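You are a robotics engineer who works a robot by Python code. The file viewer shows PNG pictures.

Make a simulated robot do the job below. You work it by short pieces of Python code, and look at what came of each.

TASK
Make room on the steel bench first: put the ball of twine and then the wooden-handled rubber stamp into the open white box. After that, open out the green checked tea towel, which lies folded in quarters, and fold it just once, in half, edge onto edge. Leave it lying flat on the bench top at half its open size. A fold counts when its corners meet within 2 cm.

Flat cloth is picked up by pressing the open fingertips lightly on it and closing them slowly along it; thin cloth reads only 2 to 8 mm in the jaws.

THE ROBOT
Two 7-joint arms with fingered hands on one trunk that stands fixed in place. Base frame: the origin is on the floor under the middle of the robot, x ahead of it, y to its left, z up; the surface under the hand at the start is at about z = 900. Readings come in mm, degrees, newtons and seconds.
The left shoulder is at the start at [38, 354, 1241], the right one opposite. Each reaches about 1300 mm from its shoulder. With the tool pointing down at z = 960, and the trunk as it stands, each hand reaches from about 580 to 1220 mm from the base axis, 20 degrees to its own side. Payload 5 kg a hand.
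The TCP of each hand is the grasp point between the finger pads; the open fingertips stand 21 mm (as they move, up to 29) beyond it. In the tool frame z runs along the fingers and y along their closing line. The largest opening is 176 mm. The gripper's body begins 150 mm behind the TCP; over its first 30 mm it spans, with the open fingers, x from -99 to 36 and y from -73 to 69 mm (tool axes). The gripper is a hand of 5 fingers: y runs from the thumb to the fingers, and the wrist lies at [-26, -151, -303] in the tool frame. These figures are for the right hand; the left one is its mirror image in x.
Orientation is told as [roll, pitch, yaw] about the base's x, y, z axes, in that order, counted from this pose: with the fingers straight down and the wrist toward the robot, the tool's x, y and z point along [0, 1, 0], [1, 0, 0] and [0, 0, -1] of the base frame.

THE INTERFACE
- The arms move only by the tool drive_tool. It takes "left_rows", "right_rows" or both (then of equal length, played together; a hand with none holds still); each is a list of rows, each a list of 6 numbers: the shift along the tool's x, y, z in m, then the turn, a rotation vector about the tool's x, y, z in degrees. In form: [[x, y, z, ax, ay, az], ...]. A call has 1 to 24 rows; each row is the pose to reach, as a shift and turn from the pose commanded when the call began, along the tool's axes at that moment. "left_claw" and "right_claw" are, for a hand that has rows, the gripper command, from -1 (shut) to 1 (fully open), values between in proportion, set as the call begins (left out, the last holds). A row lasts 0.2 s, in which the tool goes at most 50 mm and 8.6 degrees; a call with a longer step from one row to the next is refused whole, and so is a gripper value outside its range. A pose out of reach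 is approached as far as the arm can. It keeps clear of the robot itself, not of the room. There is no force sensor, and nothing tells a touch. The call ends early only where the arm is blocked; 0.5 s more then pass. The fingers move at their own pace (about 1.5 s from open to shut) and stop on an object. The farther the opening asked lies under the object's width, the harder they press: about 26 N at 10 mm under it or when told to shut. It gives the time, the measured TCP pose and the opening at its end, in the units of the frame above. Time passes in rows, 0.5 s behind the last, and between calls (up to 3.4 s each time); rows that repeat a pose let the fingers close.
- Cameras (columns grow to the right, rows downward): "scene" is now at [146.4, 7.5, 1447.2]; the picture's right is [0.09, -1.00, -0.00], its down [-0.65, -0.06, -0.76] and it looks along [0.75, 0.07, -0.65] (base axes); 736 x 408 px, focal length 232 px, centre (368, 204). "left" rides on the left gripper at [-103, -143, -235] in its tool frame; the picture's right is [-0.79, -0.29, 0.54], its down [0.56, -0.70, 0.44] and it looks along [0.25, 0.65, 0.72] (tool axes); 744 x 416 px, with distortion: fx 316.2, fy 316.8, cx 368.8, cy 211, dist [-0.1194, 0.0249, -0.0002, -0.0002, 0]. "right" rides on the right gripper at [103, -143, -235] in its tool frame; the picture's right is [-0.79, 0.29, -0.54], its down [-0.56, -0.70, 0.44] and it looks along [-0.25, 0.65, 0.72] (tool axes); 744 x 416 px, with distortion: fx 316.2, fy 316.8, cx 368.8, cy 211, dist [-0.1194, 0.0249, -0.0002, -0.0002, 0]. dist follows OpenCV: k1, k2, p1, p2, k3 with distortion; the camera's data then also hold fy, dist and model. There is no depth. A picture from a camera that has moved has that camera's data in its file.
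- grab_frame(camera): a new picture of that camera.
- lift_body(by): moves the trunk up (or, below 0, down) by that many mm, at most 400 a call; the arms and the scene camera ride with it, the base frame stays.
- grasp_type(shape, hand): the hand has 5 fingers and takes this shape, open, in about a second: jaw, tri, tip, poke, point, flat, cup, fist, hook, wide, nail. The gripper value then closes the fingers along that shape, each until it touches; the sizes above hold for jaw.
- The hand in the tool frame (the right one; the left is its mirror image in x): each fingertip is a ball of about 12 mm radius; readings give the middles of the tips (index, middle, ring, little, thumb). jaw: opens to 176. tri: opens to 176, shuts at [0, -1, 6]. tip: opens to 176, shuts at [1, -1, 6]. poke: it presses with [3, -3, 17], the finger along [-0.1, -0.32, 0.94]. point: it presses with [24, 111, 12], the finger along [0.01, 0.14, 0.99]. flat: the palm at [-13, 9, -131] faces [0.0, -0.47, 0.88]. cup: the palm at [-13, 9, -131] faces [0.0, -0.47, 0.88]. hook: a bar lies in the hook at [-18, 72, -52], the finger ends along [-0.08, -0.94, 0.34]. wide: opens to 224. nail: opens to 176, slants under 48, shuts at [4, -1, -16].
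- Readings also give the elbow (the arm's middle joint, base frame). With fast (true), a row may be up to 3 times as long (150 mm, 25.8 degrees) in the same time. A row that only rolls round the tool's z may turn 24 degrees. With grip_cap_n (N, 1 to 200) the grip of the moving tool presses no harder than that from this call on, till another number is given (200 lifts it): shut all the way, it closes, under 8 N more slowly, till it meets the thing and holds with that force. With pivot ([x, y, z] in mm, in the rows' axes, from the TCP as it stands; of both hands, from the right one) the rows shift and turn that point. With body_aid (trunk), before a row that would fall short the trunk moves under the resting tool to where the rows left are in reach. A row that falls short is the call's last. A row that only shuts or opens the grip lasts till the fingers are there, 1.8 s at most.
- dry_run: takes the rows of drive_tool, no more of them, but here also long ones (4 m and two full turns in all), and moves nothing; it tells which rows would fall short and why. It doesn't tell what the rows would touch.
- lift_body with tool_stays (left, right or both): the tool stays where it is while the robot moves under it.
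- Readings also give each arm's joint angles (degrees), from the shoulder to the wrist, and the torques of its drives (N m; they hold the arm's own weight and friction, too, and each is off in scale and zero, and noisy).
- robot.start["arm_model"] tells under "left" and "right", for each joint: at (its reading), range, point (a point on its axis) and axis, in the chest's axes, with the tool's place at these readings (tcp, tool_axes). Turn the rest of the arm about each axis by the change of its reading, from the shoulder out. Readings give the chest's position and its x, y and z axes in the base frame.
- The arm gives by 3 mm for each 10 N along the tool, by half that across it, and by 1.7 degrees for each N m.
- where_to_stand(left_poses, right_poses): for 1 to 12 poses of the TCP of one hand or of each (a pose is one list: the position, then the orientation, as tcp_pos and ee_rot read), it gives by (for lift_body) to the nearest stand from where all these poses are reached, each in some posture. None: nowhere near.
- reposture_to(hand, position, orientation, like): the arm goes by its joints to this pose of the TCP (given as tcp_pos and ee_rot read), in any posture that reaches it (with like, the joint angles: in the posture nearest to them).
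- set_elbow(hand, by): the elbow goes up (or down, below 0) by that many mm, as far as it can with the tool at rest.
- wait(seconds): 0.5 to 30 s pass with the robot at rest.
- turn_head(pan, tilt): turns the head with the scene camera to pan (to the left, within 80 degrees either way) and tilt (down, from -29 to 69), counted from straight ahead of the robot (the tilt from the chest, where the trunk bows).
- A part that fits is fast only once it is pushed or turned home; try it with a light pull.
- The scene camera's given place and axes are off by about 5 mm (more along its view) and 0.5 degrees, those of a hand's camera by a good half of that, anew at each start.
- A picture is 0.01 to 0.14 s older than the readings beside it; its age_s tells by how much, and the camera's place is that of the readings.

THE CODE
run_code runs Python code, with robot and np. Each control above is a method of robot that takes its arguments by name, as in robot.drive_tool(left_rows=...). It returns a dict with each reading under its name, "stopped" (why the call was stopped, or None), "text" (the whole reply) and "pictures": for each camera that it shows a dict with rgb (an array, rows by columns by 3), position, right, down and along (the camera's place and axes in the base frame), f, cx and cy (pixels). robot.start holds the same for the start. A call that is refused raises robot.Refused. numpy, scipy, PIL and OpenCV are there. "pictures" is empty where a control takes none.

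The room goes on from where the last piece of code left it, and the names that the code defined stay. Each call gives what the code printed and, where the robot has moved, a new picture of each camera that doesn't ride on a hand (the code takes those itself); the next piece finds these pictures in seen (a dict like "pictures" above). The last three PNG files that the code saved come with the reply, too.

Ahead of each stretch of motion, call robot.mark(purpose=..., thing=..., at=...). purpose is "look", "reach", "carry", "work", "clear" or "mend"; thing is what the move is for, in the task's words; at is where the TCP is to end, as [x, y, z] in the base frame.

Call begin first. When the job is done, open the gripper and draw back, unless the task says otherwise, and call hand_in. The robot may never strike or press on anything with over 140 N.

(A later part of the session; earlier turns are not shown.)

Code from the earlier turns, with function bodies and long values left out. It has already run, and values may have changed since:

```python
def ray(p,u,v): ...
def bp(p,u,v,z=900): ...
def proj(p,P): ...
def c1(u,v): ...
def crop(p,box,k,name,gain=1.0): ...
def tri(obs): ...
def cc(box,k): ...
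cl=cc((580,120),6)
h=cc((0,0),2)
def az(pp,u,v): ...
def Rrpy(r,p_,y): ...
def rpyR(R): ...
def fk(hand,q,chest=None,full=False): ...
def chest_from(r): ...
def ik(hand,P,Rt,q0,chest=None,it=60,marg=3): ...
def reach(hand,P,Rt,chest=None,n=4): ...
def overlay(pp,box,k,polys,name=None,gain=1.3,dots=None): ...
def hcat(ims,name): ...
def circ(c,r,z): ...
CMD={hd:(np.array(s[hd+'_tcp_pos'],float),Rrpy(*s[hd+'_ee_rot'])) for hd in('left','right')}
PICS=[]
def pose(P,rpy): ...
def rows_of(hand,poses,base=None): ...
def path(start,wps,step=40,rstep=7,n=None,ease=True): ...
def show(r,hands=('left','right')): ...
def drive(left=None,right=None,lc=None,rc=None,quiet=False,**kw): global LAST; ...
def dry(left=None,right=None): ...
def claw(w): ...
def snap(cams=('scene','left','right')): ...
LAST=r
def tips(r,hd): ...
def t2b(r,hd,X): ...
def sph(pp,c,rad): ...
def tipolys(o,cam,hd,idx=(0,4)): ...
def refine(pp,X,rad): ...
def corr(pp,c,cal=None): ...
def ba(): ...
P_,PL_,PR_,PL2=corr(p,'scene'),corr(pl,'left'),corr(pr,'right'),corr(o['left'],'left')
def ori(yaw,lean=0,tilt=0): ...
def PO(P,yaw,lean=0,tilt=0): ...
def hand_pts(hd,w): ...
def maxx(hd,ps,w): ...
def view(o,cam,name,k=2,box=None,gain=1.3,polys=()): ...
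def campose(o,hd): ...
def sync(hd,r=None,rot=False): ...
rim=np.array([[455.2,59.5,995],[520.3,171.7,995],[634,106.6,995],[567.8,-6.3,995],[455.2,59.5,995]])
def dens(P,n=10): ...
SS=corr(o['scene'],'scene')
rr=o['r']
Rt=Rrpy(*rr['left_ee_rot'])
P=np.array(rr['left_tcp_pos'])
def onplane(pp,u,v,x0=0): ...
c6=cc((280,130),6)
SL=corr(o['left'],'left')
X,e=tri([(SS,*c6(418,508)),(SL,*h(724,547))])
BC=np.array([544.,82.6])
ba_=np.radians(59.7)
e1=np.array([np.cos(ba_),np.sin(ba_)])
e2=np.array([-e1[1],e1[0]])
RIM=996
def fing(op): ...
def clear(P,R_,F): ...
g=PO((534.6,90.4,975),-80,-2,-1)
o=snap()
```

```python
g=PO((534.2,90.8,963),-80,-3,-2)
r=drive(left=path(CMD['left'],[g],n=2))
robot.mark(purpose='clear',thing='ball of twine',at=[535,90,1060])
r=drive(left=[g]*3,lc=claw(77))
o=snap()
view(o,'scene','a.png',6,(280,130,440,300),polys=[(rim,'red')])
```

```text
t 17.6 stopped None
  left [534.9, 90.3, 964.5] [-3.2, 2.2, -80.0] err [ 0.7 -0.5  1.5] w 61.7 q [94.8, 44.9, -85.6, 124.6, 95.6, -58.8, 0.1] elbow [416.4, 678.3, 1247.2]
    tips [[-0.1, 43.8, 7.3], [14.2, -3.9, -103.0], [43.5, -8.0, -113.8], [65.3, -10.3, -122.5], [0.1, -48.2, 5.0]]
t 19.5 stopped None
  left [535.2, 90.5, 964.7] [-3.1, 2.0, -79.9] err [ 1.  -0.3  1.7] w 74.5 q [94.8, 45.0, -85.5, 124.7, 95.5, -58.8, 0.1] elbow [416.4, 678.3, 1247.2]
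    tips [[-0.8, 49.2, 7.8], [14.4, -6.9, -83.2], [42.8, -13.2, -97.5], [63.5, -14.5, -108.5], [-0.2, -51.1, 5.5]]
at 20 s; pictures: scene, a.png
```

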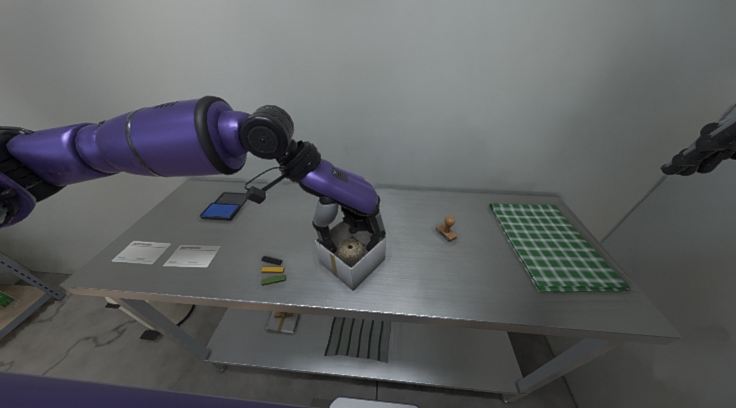

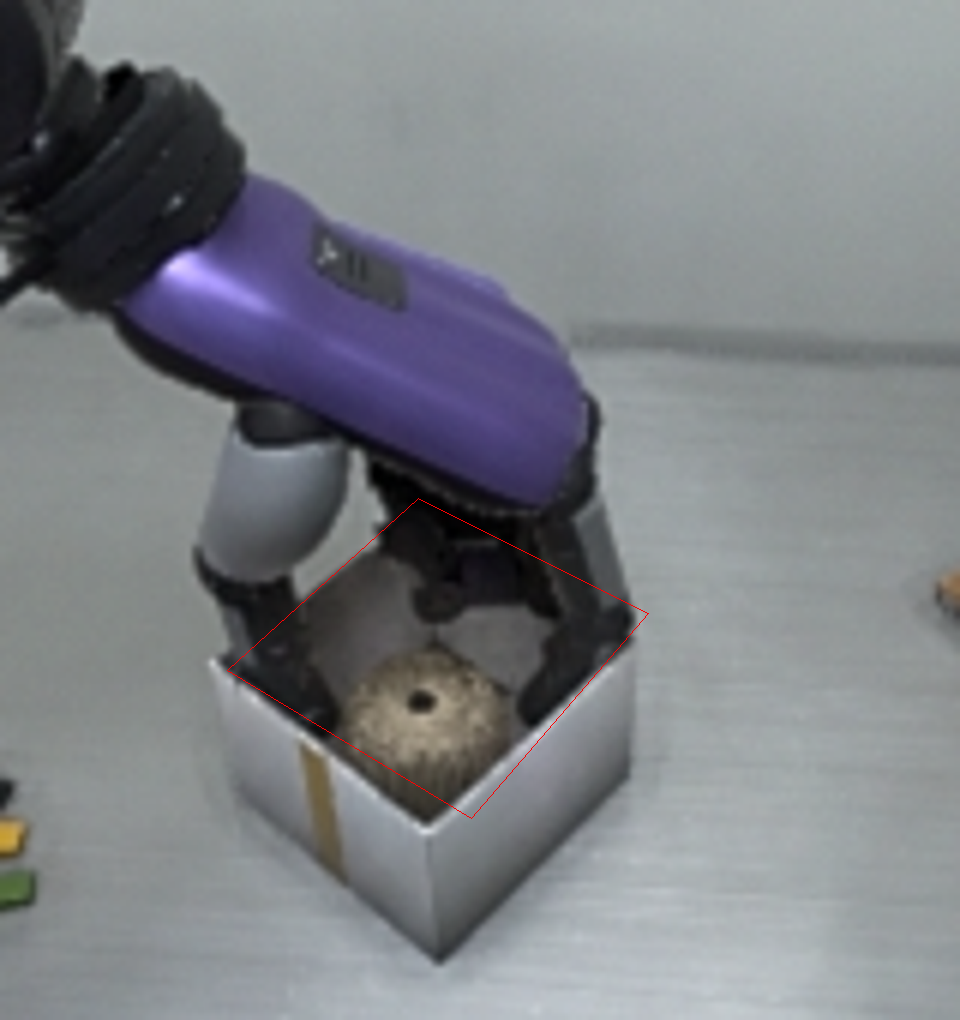

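```python
P0=CMD['left'][0]
ps=[(P0+[0,0,dz],CMD['left'][1]) for dz in(5,14,28,50,78,95)]
r=drive(left=ps,lc=claw(70))
o=snap()
view(o,'left','l.png',4,(250,170,560,416),gain=1.3,polys=[(dens(rim),'red')]);view(o,'scene','a.png',6,(280,130,440,300),polys=[(rim,'red')])
```

```text
t 21.3 stopped None
  left [536.1, 90.4, 1058.1] [-3.0, 1.9, -80.0] err [ 1.9 -0.4  0.1] w 66.8 q [101.1, 44.0, -80.8, 122.6, 103.9, -63.9, 0.5] elbow [419.9, 675.8, 1293.2]
    tips [[-0.4, 47.5, 7.3], [14.4, -6.9, -83.2], [43.4, -12.5, -97.1], [64.4, -13.4, -107.5], [-0.5, -48.6, 5.5]]
at 21 s; pictures: scene, l.png, a.png
```

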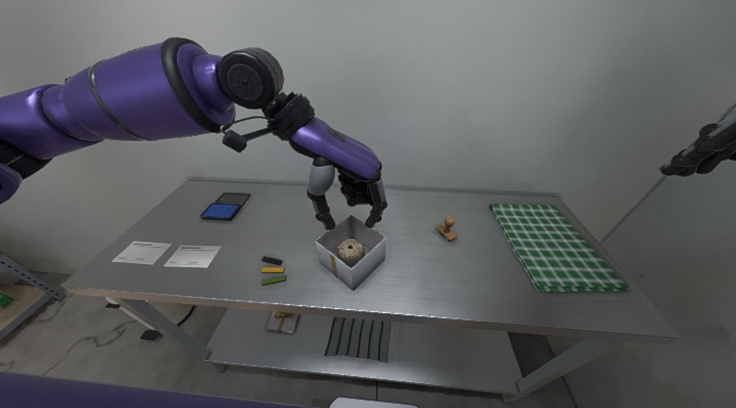

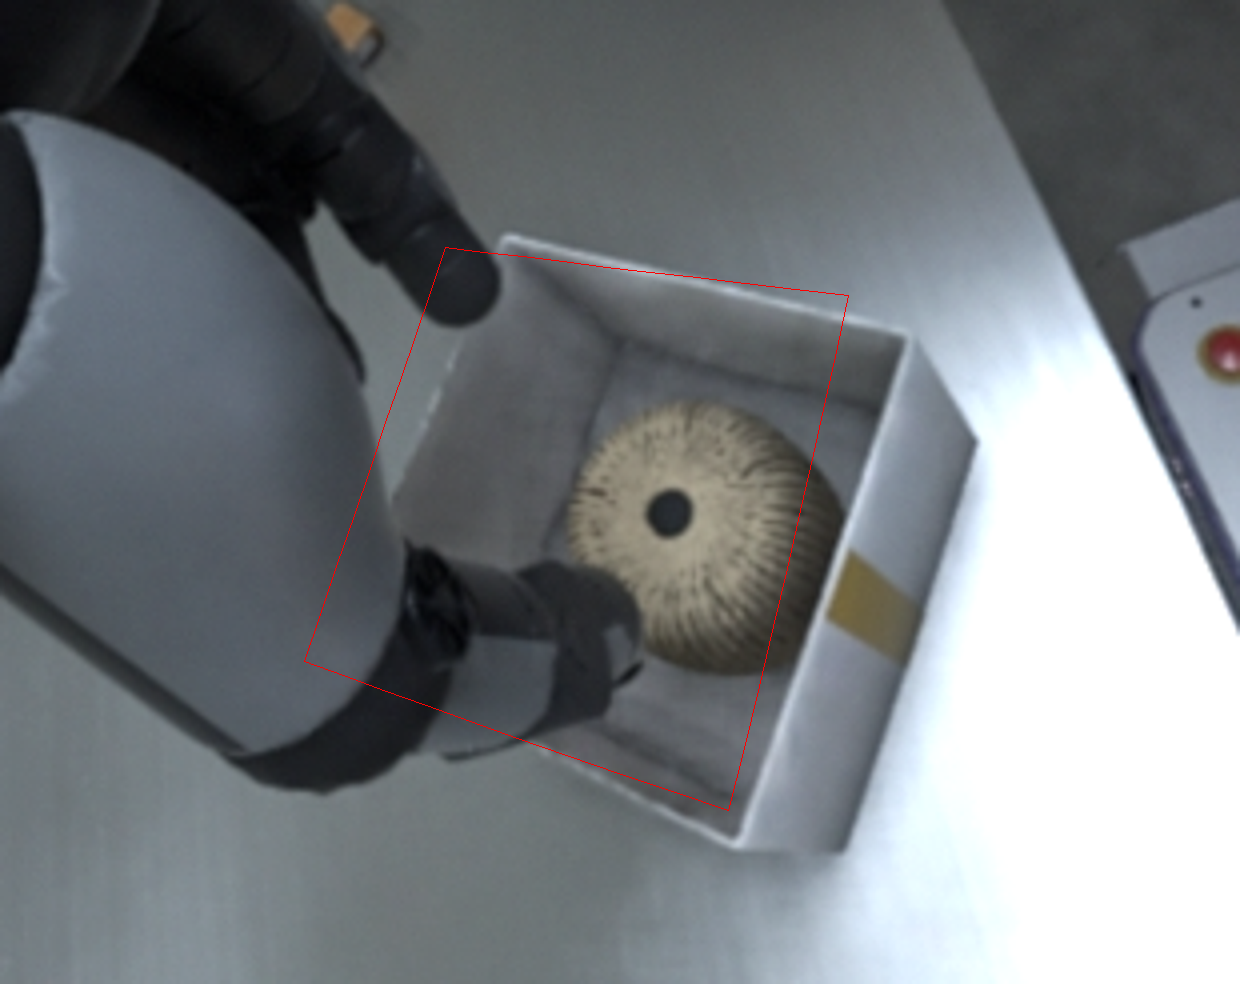

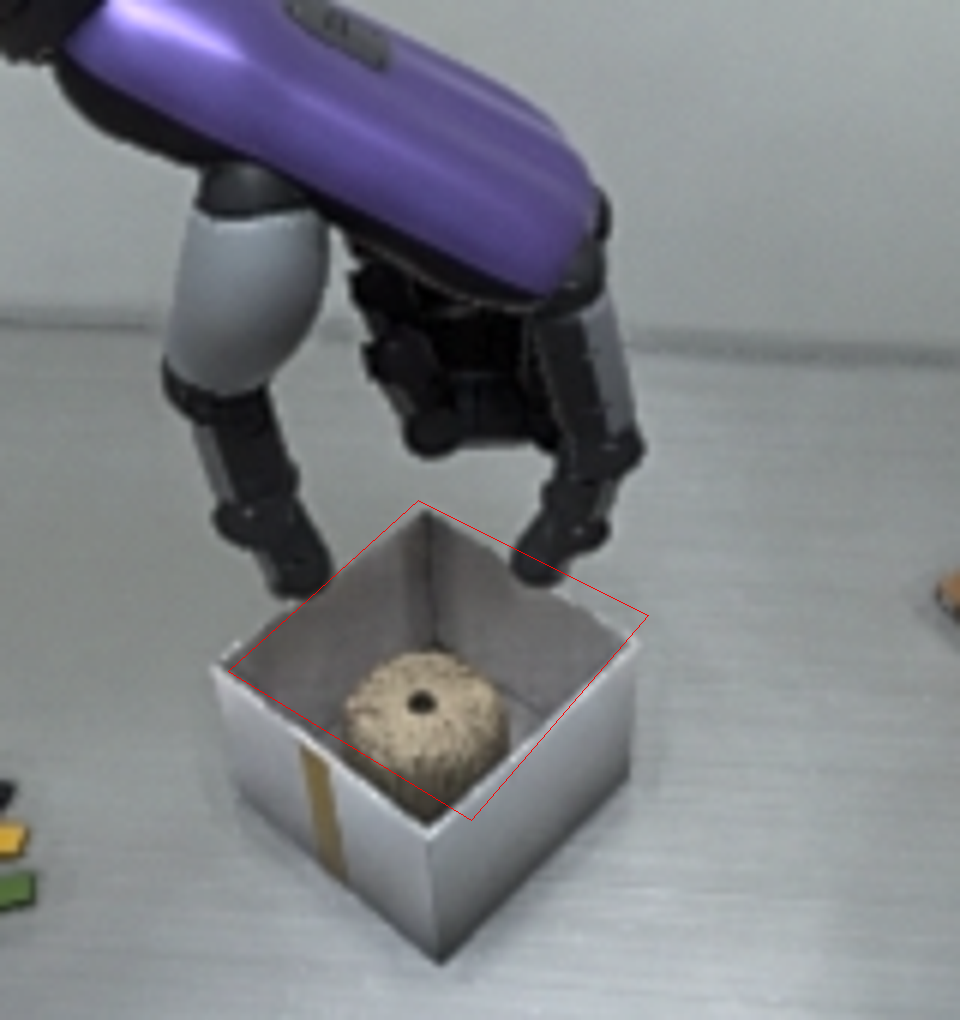

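```python
SS=corr(o['scene'],'scene');SL=corr(o['left'],'left');c4=cc((250,170),4)
C={}
for n,a,b in[('N',(428,834),(912,331)),('L',(211,667),(738,849)),('R',(637,648),(504,234))]:
    C[n],e=tri([(SS,*c6(*a)),(SL,*c4(*b))]);print(n,C[n],e)
C['F']=bp(SS,*c6(427,508),z=996);print(C['F'])
TW,e=tri([(SS,*c6(421,702)),(SL,*c4(669,513))]);print(TW,e)
BC=np.mean([C[k][:2] for k in C],0);d=(C['L']-C['N']+C['F']-C['R'])[:2];e1=d/np.linalg.norm(d);e2=np.array([-e1[1],e1[0]]);print(BC,np.degrees(np.arctan2(e1[1],e1[0])),(TW[:2]-BC)@e1,(TW[:2]-BC)@e2,[np.linalg.norm(C[a]-C[b]) for a,b in('NL','LF','FR','RN')])
rim=np.array([C[k] for k in 'NLFRN'])
polys=[(circ(TW,r_,z),'red') for r_,z in[(30,970),(36,955),(38,939),(36,921)]]+[(dens(rim),'yellow'),(dens(np.array([np.r_[BC+63*(a*e1+b*e2),903] for a,b in[(1,1),(1,-1),(-1,-1),(-1,1),(1,1)]])),'cyan')]
view(o,'left','l.png',6,(330,210,510,400),gain=1.5,polys=polys)
```

```text
N [444.   75.6 998.8] [1.5, 1.5]
L [520.4 179.8 996.6] [0.9, 0.9]
R [547.1  -1.6 996.2] [0.3, 0.3]
[628.1 101.6 996. ]
[524.   91.3 977. ] [1.5, 1.5]
[534.9  88.8] 52.77981680143183 -4.630808986539475 10.12161792079233 [np.float64(129.18016122402574), np.float64(133.09485654792653), np.float64(131.25821416172644), np.float64(128.83813447904802)]
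at 21 s; pictures: l.png
```

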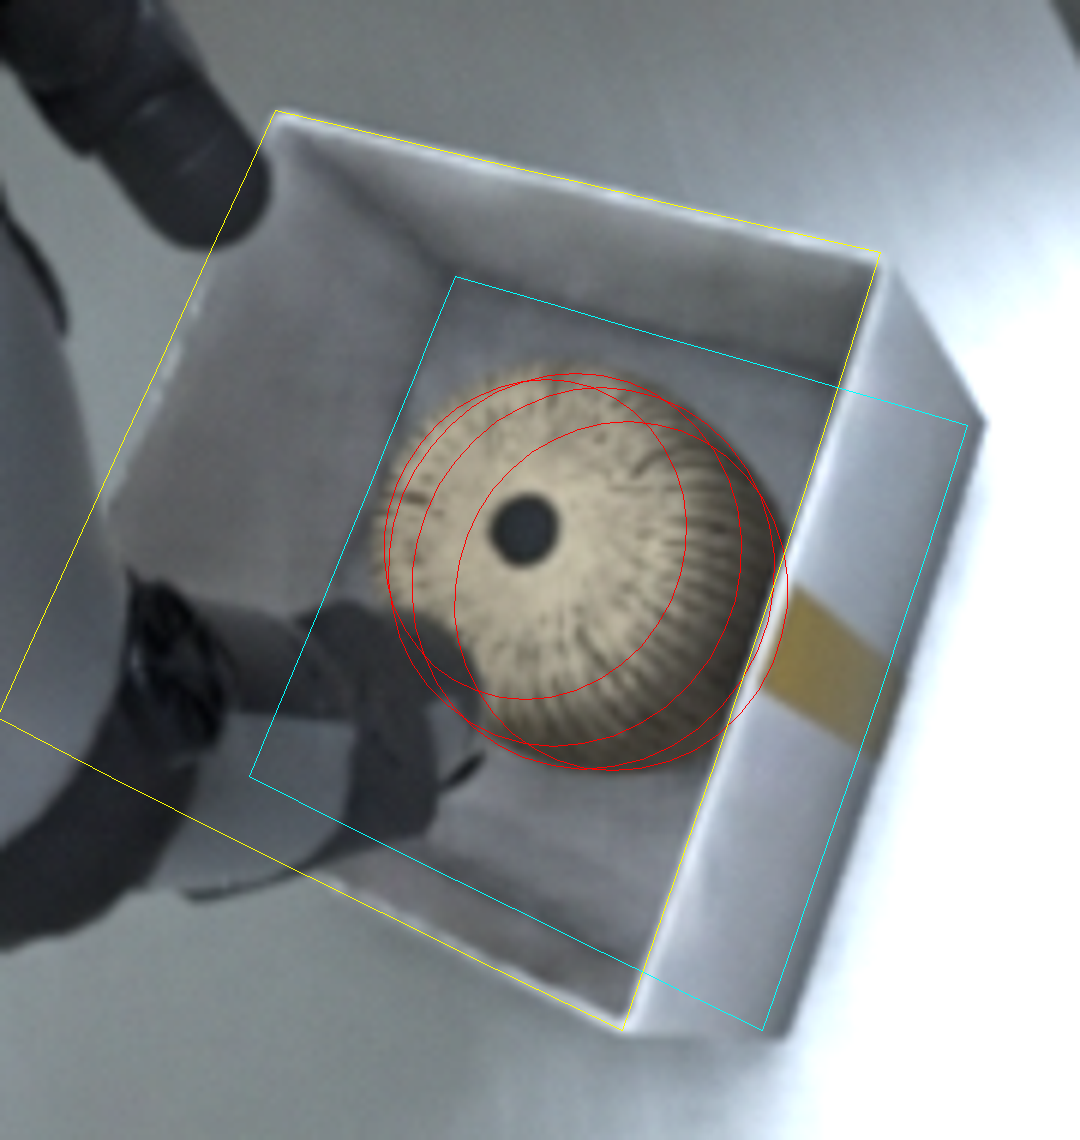

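```python
from scipy.optimize import differential_evolution
ang1=np.degrees(np.arctan2(e1[1],e1[0]));HI=62.5
def fing2(op):
    segs=[[(0,-27-op,5,12),(0,-47-op*.7,-19,14),(0,-60-op*.4,-68,17)],[(0,26+op,7,12),(-2,47+op*.8,-8,11),(-6,62+op*.5,-48,12)]]
    return np.concatenate([dens(np.array(x,float),8) for x in segs])
F2=fing2(4)
rect=dens(np.array([[30,14.8],[30,-14.8],[-30,-14.8],[-30,14.8],[30,14.8]]),15)
def twd(X):
    rr_=np.hypot(X[:,0]-TW[0],X[:,1]-TW[1]);a=rr_-19;b=np.maximum(X[:,2]-957,0);return np.hypot(np.maximum(a,0),b)-20
def score(x,drop,det=False):
    a,b,phi,yaw,l,t=x;c=BC+a*e1+b*e2;ph=np.radians(ang1+phi)
    Rr=c+rect@np.array([[np.cos(ph),np.sin(ph)],[-np.sin(ph),np.cos(ph)]])
    c1_=(HI-np.maximum(abs((Rr-BC)@e1),abs((Rr-BC)@e2))).min();c2=np.linalg.norm(Rr-TW[:2],axis=1).min()-39
    R_=ori(yaw,l,t);Pk=np.r_[c,966+drop];X=Pk+(F2[:,:3]-[0,0,6])@R_.T
    d=HI-np.maximum(abs((X[:,:2]-BC)@e1),abs((X[:,:2]-BC)@e2));dz=np.maximum(X[:,2]-RIM,0)
    c3=(np.where(d>0,np.hypot(d,dz),np.where(dz>0,dz,d))-F2[:,3]).min();c4_=(twd(X)-F2[:,3]).min()
    return (c1_,c2,c3,c4_) if det else -min(c1_,c2,c3+1,c4_+1)
for drop in(3,10,16,22):
  for yr in((-150,-80),(30,100)):
    so=differential_evolution(score,[(-10,35),(-50,-30),(-5,40),yr,(-15,15),(-10,10)],args=(drop,),seed=1,maxiter=60,popsize=12,polish=False)
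    print(drop,so.x,np.array(score(so.x,drop,True)))
```

```text
3 [  -0.   -43.1    3.7 -110.7   10.5    3.6] [ 2.7 -0.3 -1.3  6.6]
3 [  0.8 -43.2   4.2  39.6 -15.    3.7] [ 2.4 -0.2 -1.2  3. ]
10 [   6.5  -44.7    2.3 -137.1   10.6   -7.7] [1.8 1.5 0.4 4.9]
10 [ -8.  -44.9   0.1  63.3 -11.2  -8.9] [2.8 1.2 0.1 7.4]
16 [  10.2  -45.7   -0.  -131.3   13.3   -9.7] [2.  2.  2.  9.4]
16 [  6.  -45.7   0.   47.  -10.1   9.8] [ 2.   2.   1.2 10.5]
22 [   1.7  -45.7   -0.  -130.1   -0.2   -1.4] [ 2.   2.   2.4 17.7]
22 [ -2.5 -45.7   0.   53.6   3.3  -2. ] [ 2.   2.   3.3 21.5]
at 21 s; pictures: none, as the robot has not moved
```

```python
tgt=BC+4*e1-44*e2;print(tgt)
r=dry(left=[PO((600,-50,1080),-112,0,0),PO((660,-190,1040),-143,0,0),PO((660,-190,968),-143,0,0),PO((660,-190,1080),-143,0,0),PO((*tgt,1080),-125,0,0),PO((*tgt,980),-125,0,0)])
q=LAST['left_joint angles']
for P,R_ in path(CMD['left'],[PO((600,-50,1080),-112,0,0),PO((660,-190,1040),-143,0,0),PO((660,-190,968),-143,0,0)]):
    q,e,pts=ik('left',P,R_,q)
print(q,e,pts[3],pts[5])
```

```text
[572.4  65.4]
every row is in reach
left fingertips at the last pose, as now bent (base frame): [[547.0, 26.0, 974.0], [590.0, 61.0, 1064.0], [616.0, 49.0, 1078.0], [634.0, 39.0, 1089.0], [602.0, 104.0, 976.0]]
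[ 91.7  -5.8 -80.   57.  118.2 -90.2 -78.7] 0.0004897865681938655 [ 548.5  266.8 1220.1] [ 796.1 -120.3 1270.7]
at 21 s; pictures: scene
```

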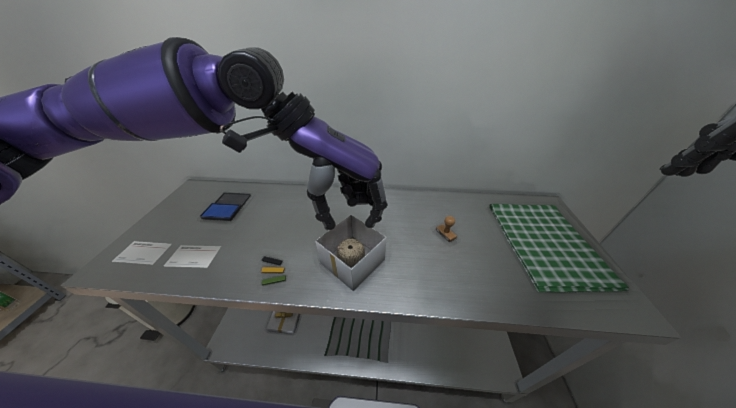

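```python
sync('left')
robot.mark(purpose='reach',thing='rubber stamp',at=[660,-190,968])
r=drive(left=path(CMD['left'],[PO((595,-50,1082),-110,0,0),PO((655,-182,1050),-139,0,0),PO((660,-190,1012),-142,0,0)],step=38,rstep=6.5),lc=claw(62))
o=snap()
view(o,'left','l.png',2,gain=1.3);view(o,'right','r.png',6,(50,0,250,190),polys=tipolys(o,'right','left'))
```

```text
t 24.4 stopped None
  left [659.7, -192.8, 1013.6] [-0.2, -0.1, -142.3] err [-0.3 -2.8  1.6] w 60.0 q [97.8, -6.1, -84.1, 55.7, 125.8, -89.4, -78.5] elbow [527.6, 268.3, 1273.6]
    tips [[0.4, 44.1, 6.9], [14.4, -6.9, -83.2], [43.4, -13.0, -97.6], [62.9, -14.1, -108.0], [-0.6, -44.6, 4.8]]
at 24 s; pictures: scene, l.png, r.png
```

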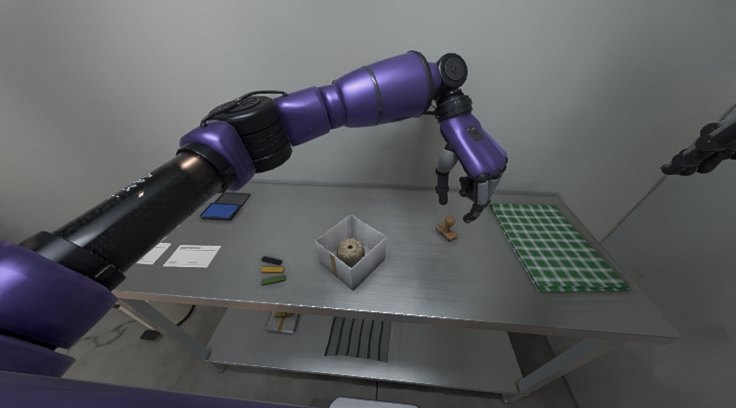

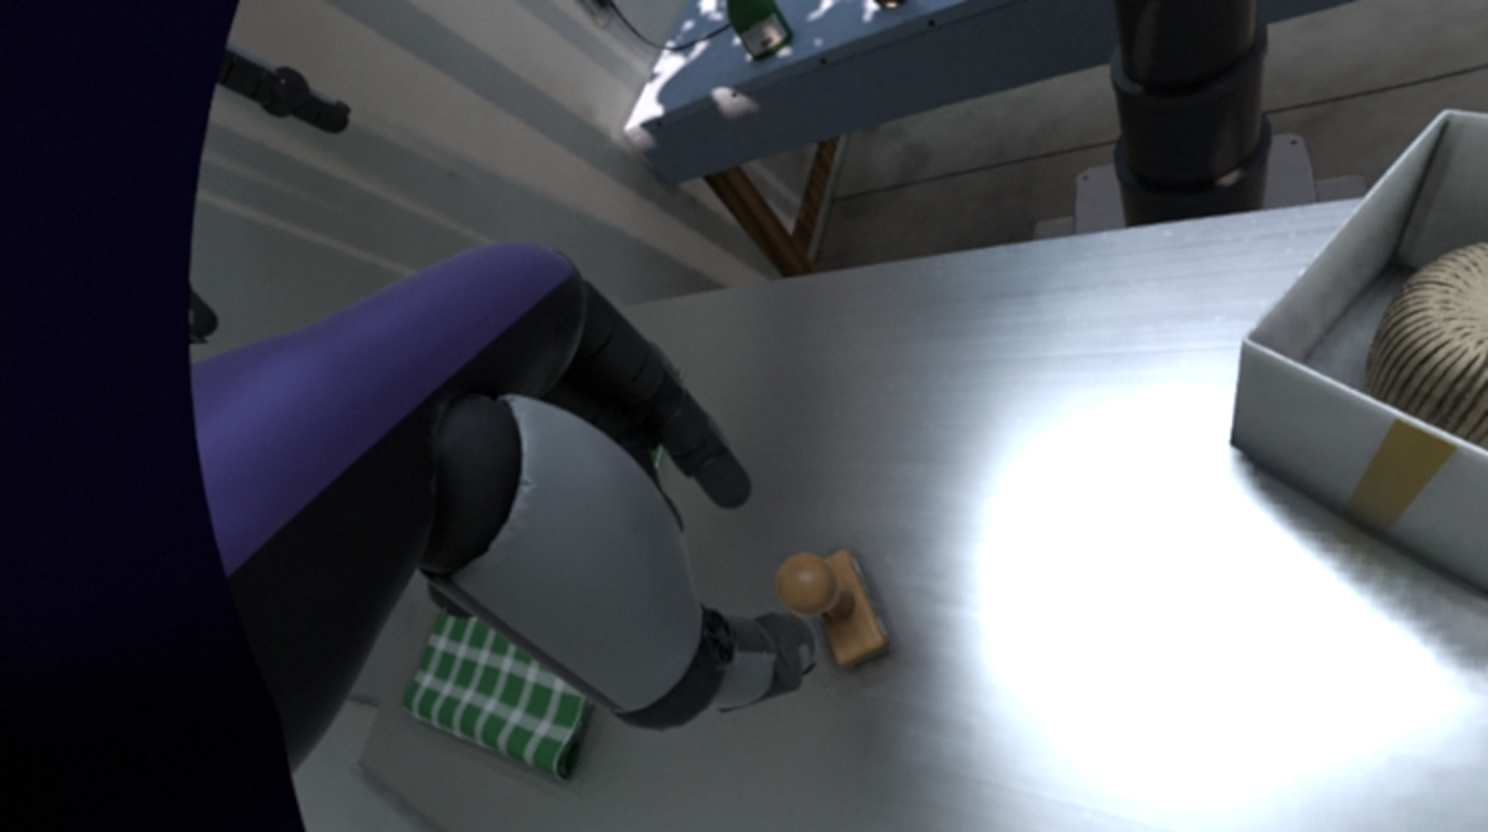

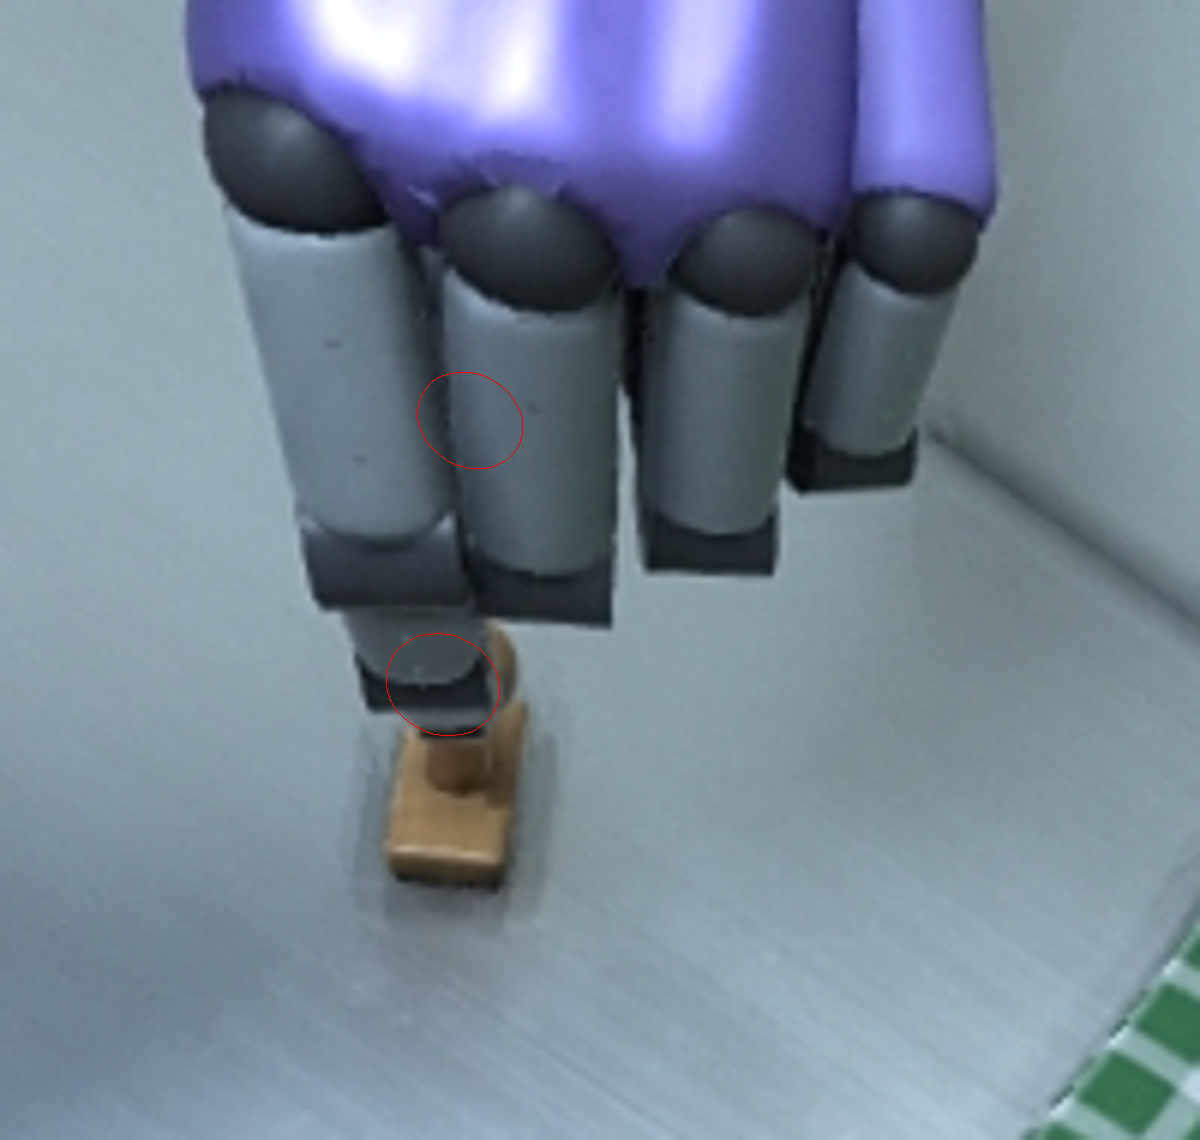

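```python
SL=corr(o['left'],'left')
X,e=tri([(SL,*h(806,584)),(corr(PICS[4]['left'],'left'),*h(1158,497)),(corr(PICS[5]['left'],'left'),*h(928,617)),(PL_,*cl(421,1212)),(PR_,*cc((100,70),9)(228,368))]);print(X,e)
print(campose(o,'left'),[np.round(x['r']['time_s'],1) for x in PICS])
print(bp(SL,*h(806,584),z=962))
```

```text
[ 659.2 -189.1  960.5] [1.8, 1.0, 1.6, 1.9, 2.5]
[ 659.4 -192.5 1012.8] [np.float64(0.0), np.float64(0.9), np.float64(4.3), np.float64(8.7), np.float64(8.7), np.float64(10.4), np.float64(12.1), np.float64(15.4), np.float64(16.9), np.float64(19.5), np.float64(21.3), np.float64(24.4)]
[ 658.2 -186.9  962. ]
at 24 s; pictures: none, as the robot has not moved
```

```python
g=PO((659,-188.3,966),-142,0,0)
r=drive(left=path(CMD['left'],[g],step=24),lc=claw(48))
e=np.array(r['left_tcp_pos'])-np.array([659,-188.7,966.5]);print(e)
g=(g[0]-0.7*e,g[1])
r=drive(left=[g]*4,lc=-1,grip_cap_n=10)
o=snap()
view(o,'left','l.png',5,(280,170,520,380),gain=1.3);view(o,'scene','a.png',8,(410,150,530,260))
```

```text
t 25.5 stopped None
  left [658.4, -189.4, 966.1] [-0.2, -0.2, -142.1] err [-0.6 -1.1  0.1] w 49.1 q [94.8, -5.2, -85.6, 57.3, 124.1, -87.0, -79.6] elbow [532.1, 271.5, 1249.8]
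    tips [[0.0, 37.0, 7.2], [14.7, -7.1, -81.8], [43.7, -13.1, -97.0], [62.9, -14.1, -108.0], [0.2, -38.4, 5.2]]
[-0.6 -0.7 -0.4]
t 27.8 stopped None
  left [658.3, -188.3, 966.9] [-0.1, -0.1, -142.1] err [-1.1 -0.5  0.6] w 27.5 q [94.9, -5.0, -85.5, 57.5, 124.1, -87.0, -79.5] elbow [529.6, 272.7, 1249.5]
    tips [[-1.1, 22.5, 6.7], [14.4, -5.5, -101.7], [42.7, -10.0, -113.0], [64.7, -10.4, -121.1], [-0.2, -29.9, 4.3]]
at 28 s; pictures: scene, l.png, a.png
```

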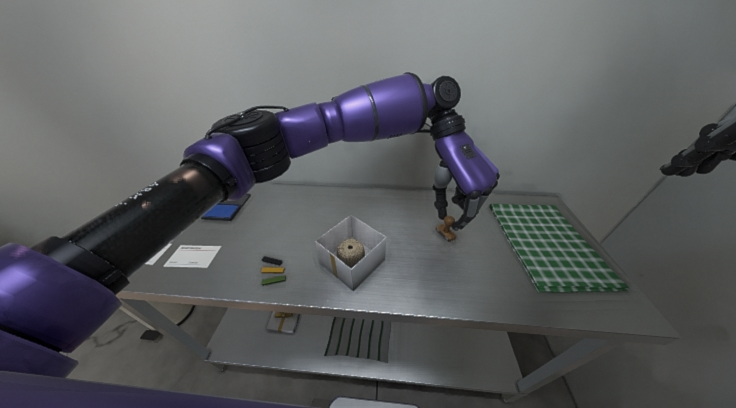

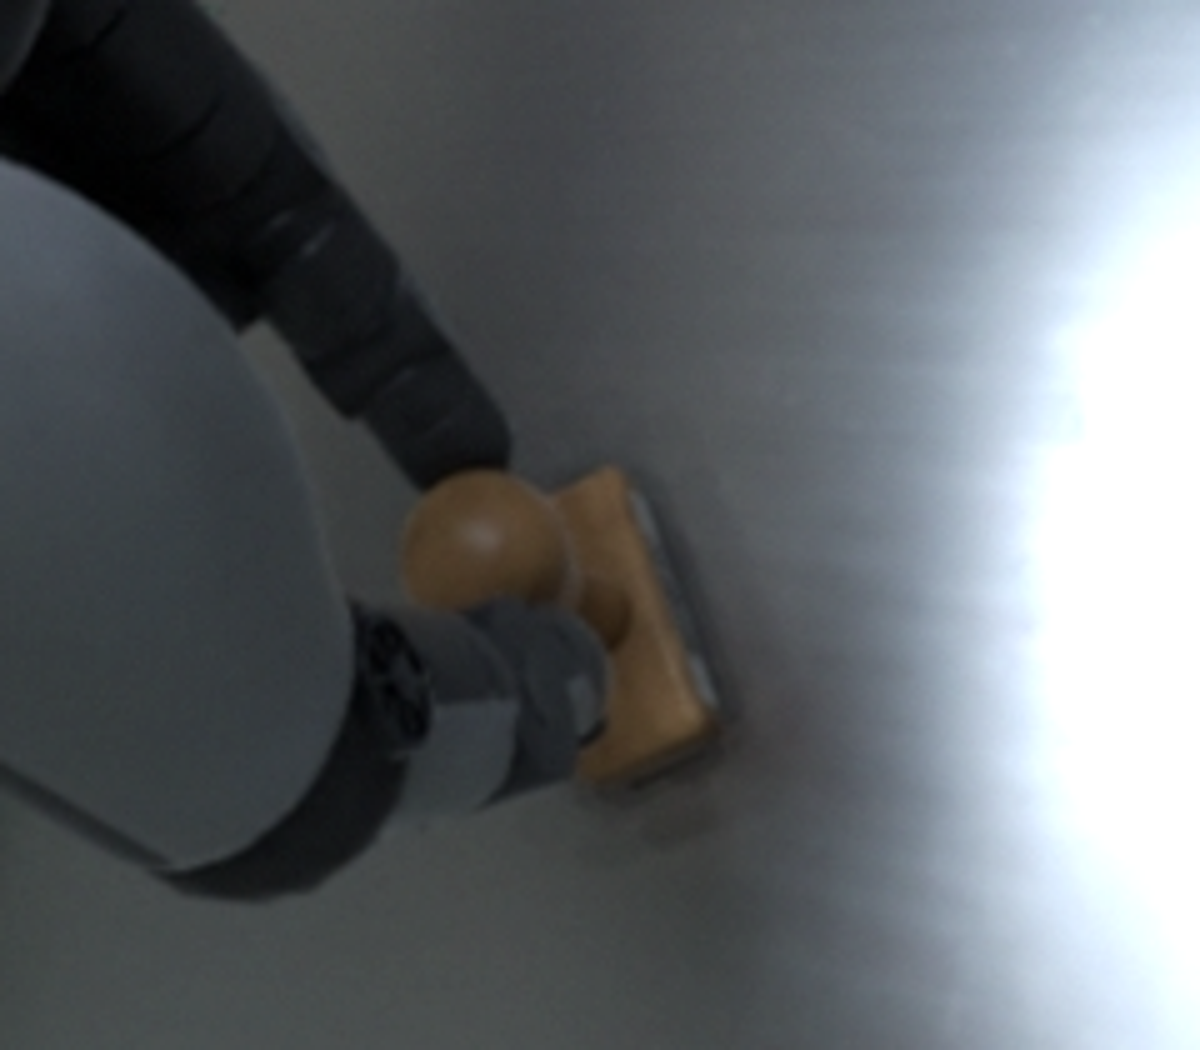

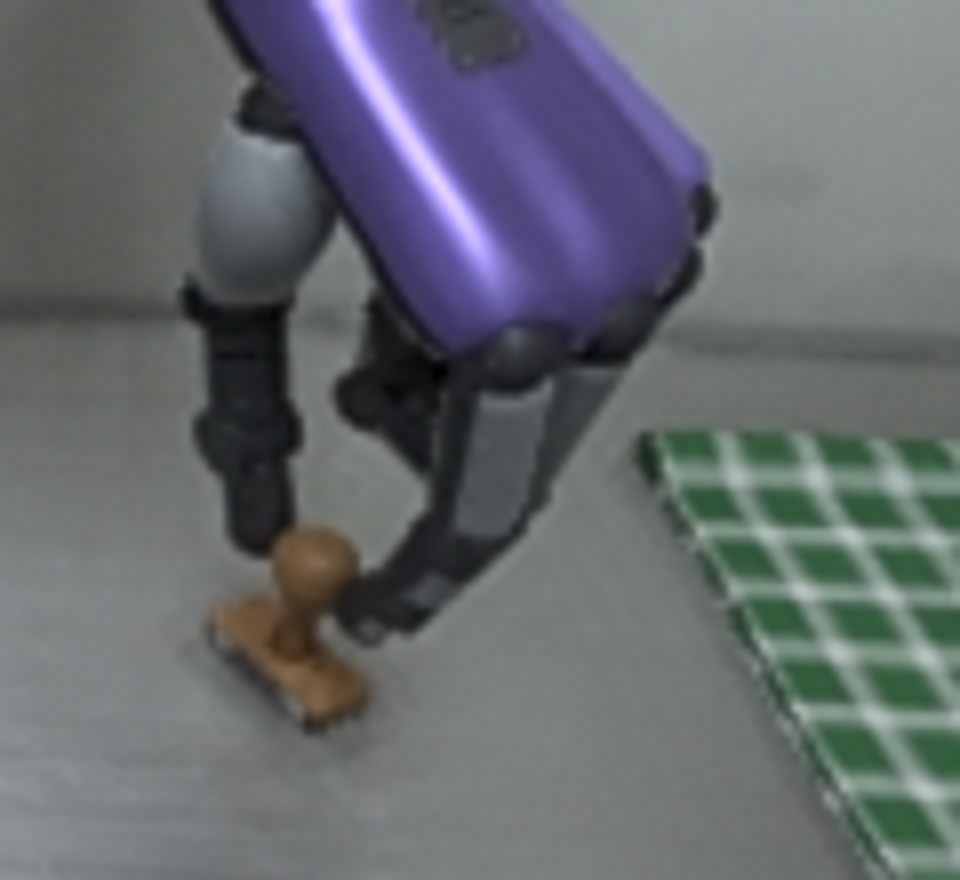

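```python
robot.mark(purpose='carry',thing='rubber stamp',at=[572,65,980])
sync('left')
ps=path(CMD['left'],[PO((657,-183,1020),-142,0,0),PO((635,-115,1092),-137,0,0),PO((580,40,1100),-126,0,0),PO((570,63,1078),-124,0,0)],step=34)
r=drive(left=ps)
o=snap()
view(o,'left','l.png',4,(280,170,600,416),gain=1.3,polys=[(dens(rim),'red')]);view(o,'scene','a.png',7,(290,160,430,300),polys=[(rim,'red')])
```

```text
t 30.7 stopped None
  left [569.0, 61.5, 1079.2] [0.2, -0.3, -123.8] err [-1.  -1.5  1.2] w 27.6 q [101.2, 32.4, -81.4, 102.2, 127.5, -77.4, -53.6] elbow [475.8, 593.0, 1298.0]
    tips [[-1.0, 22.8, 5.5], [15.2, -4.7, -102.9], [43.3, -7.8, -113.8], [64.8, -10.8, -123.3], [-0.2, -29.9, 4.3]]
at 31 s; pictures: scene, l.png, a.png
```

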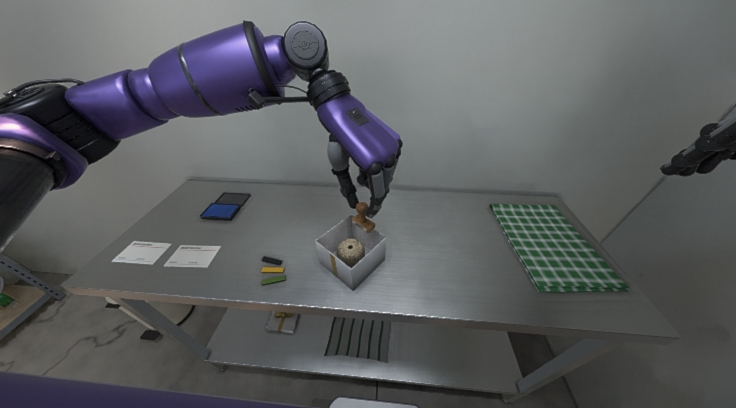

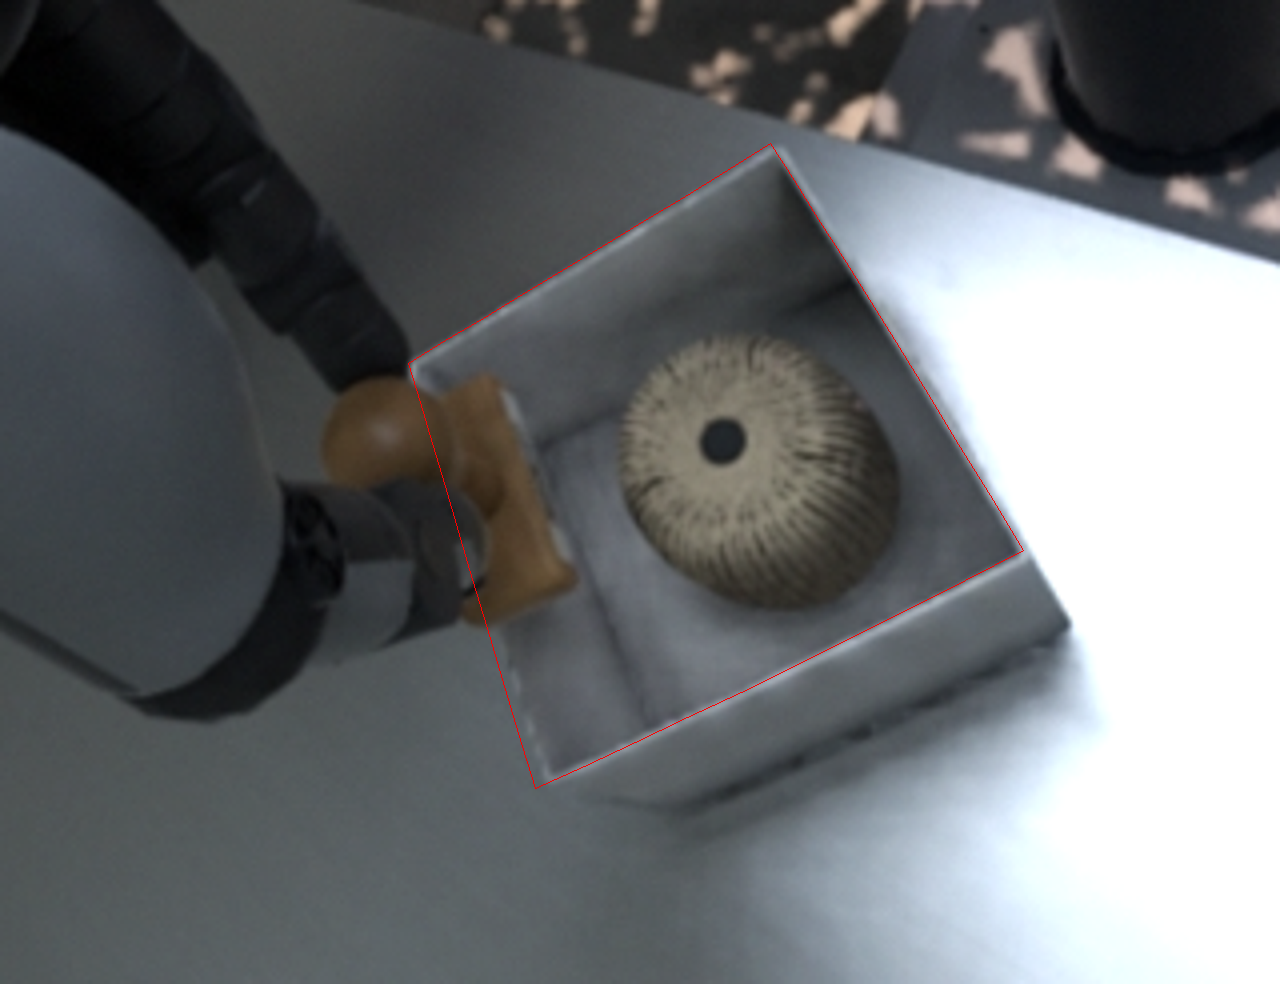

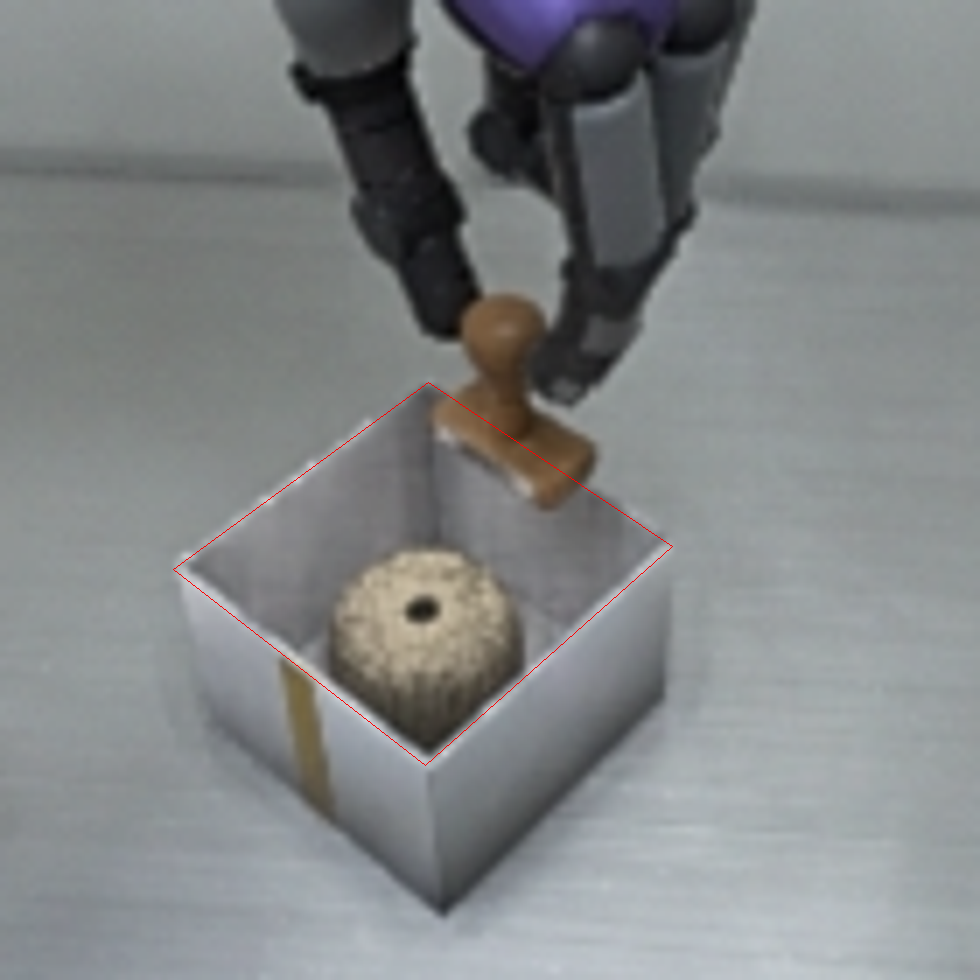

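```python
SS=corr(o['scene'],'scene');SL=corr(o['left'],'left');c4=cc((280,170),4);c7=cc((290,160),7)
def bx(X): return np.array([(X[:2]-BC)@e1,(X[:2]-BC)@e2,X[2]])
K,e=tri([(SS,*c7(504,334)),(SL,*c4(387,437))]);print('knob',K,e,bx(K),'tcp',bx(np.array(LAST['left_tcp_pos'])))
zt=K[2]-43
for n,uv in dict(a=(497,374),b=(570,572),c=(470,622)).items(): print(n,bx(bp(SL,*c4(*uv),z=zt)))
for n,uv in dict(a=(548,492),b=(435,408),d=(596,448)).items(): print('sc',n,bx(bp(SS,*c7(*uv),z=zt)))
for n,uv in dict(R=(416,369),F=(549,779),N=(779,152),L=(1025,551)).items(): print(n,bx(bp(SL,*c4(*uv),z=996)))
print('tw',bx(bp(SL,*c4(722,441),z=976)))
```

```text
knob [ 569.9   62.9 1075. ] [1.1, 1.1] [   0.5  -43.6 1075. ] tcp [  -1.1  -43.7 1079.2]
a [ -24.7  -26.3 1032. ]
b [  32.6  -26.1 1032. ]
c [  32.9  -54.7 1032. ]
sc a [ -34.6  -28.8 1032. ]
sc b [  25.5  -32.3 1032. ]
sc d [ -32.9  -56.7 1032. ]
R [-61.5 -62.6 996. ]
F [ 65.6 -62.2 996. ]
N [-63.6  65.1 996. ]
L [ 63.7  66.8 996. ]
tw [ -3.1  10.9 976. ]
at 31 s; pictures: none, as the robot has not moved
```

```python
sync('left')
T=BC-2.5*e1-45.5*e2
r=drive(left=path(CMD['left'],[PO((*T,1050),-124.5,0,0),PO((*T,981),-124.5,0,0)],step=18))
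print(bx(np.array(r['left_tcp_pos'])))
o=snap()
view(o,'left','l.png',4,(280,130,640,416),gain=1.3,polys=[(dens(rim),'red')]);view(o,'scene','a.png',7,(290,160,430,300),polys=[(rim,'red')])
```

```text
t 32.5 stopped None
  left [571.3, 59.9, 980.3] [-0.4, 0.0, -124.5] err [ 1.7  0.6 -0.7] w 29.1 q [95.3, 32.4, -85.8, 103.5, 122.1, -72.9, -56.8] elbow [481.7, 591.9, 1256.8]
    tips [[-1.0, 22.8, 5.5], [15.2, -4.7, -102.9], [44.7, -7.7, -115.3], [64.8, -10.8, -123.3], [-1.0, -29.8, 4.4]]
[ -1.  -46.5 980.3]
at 32 s; pictures: scene, l.png, a.png
```

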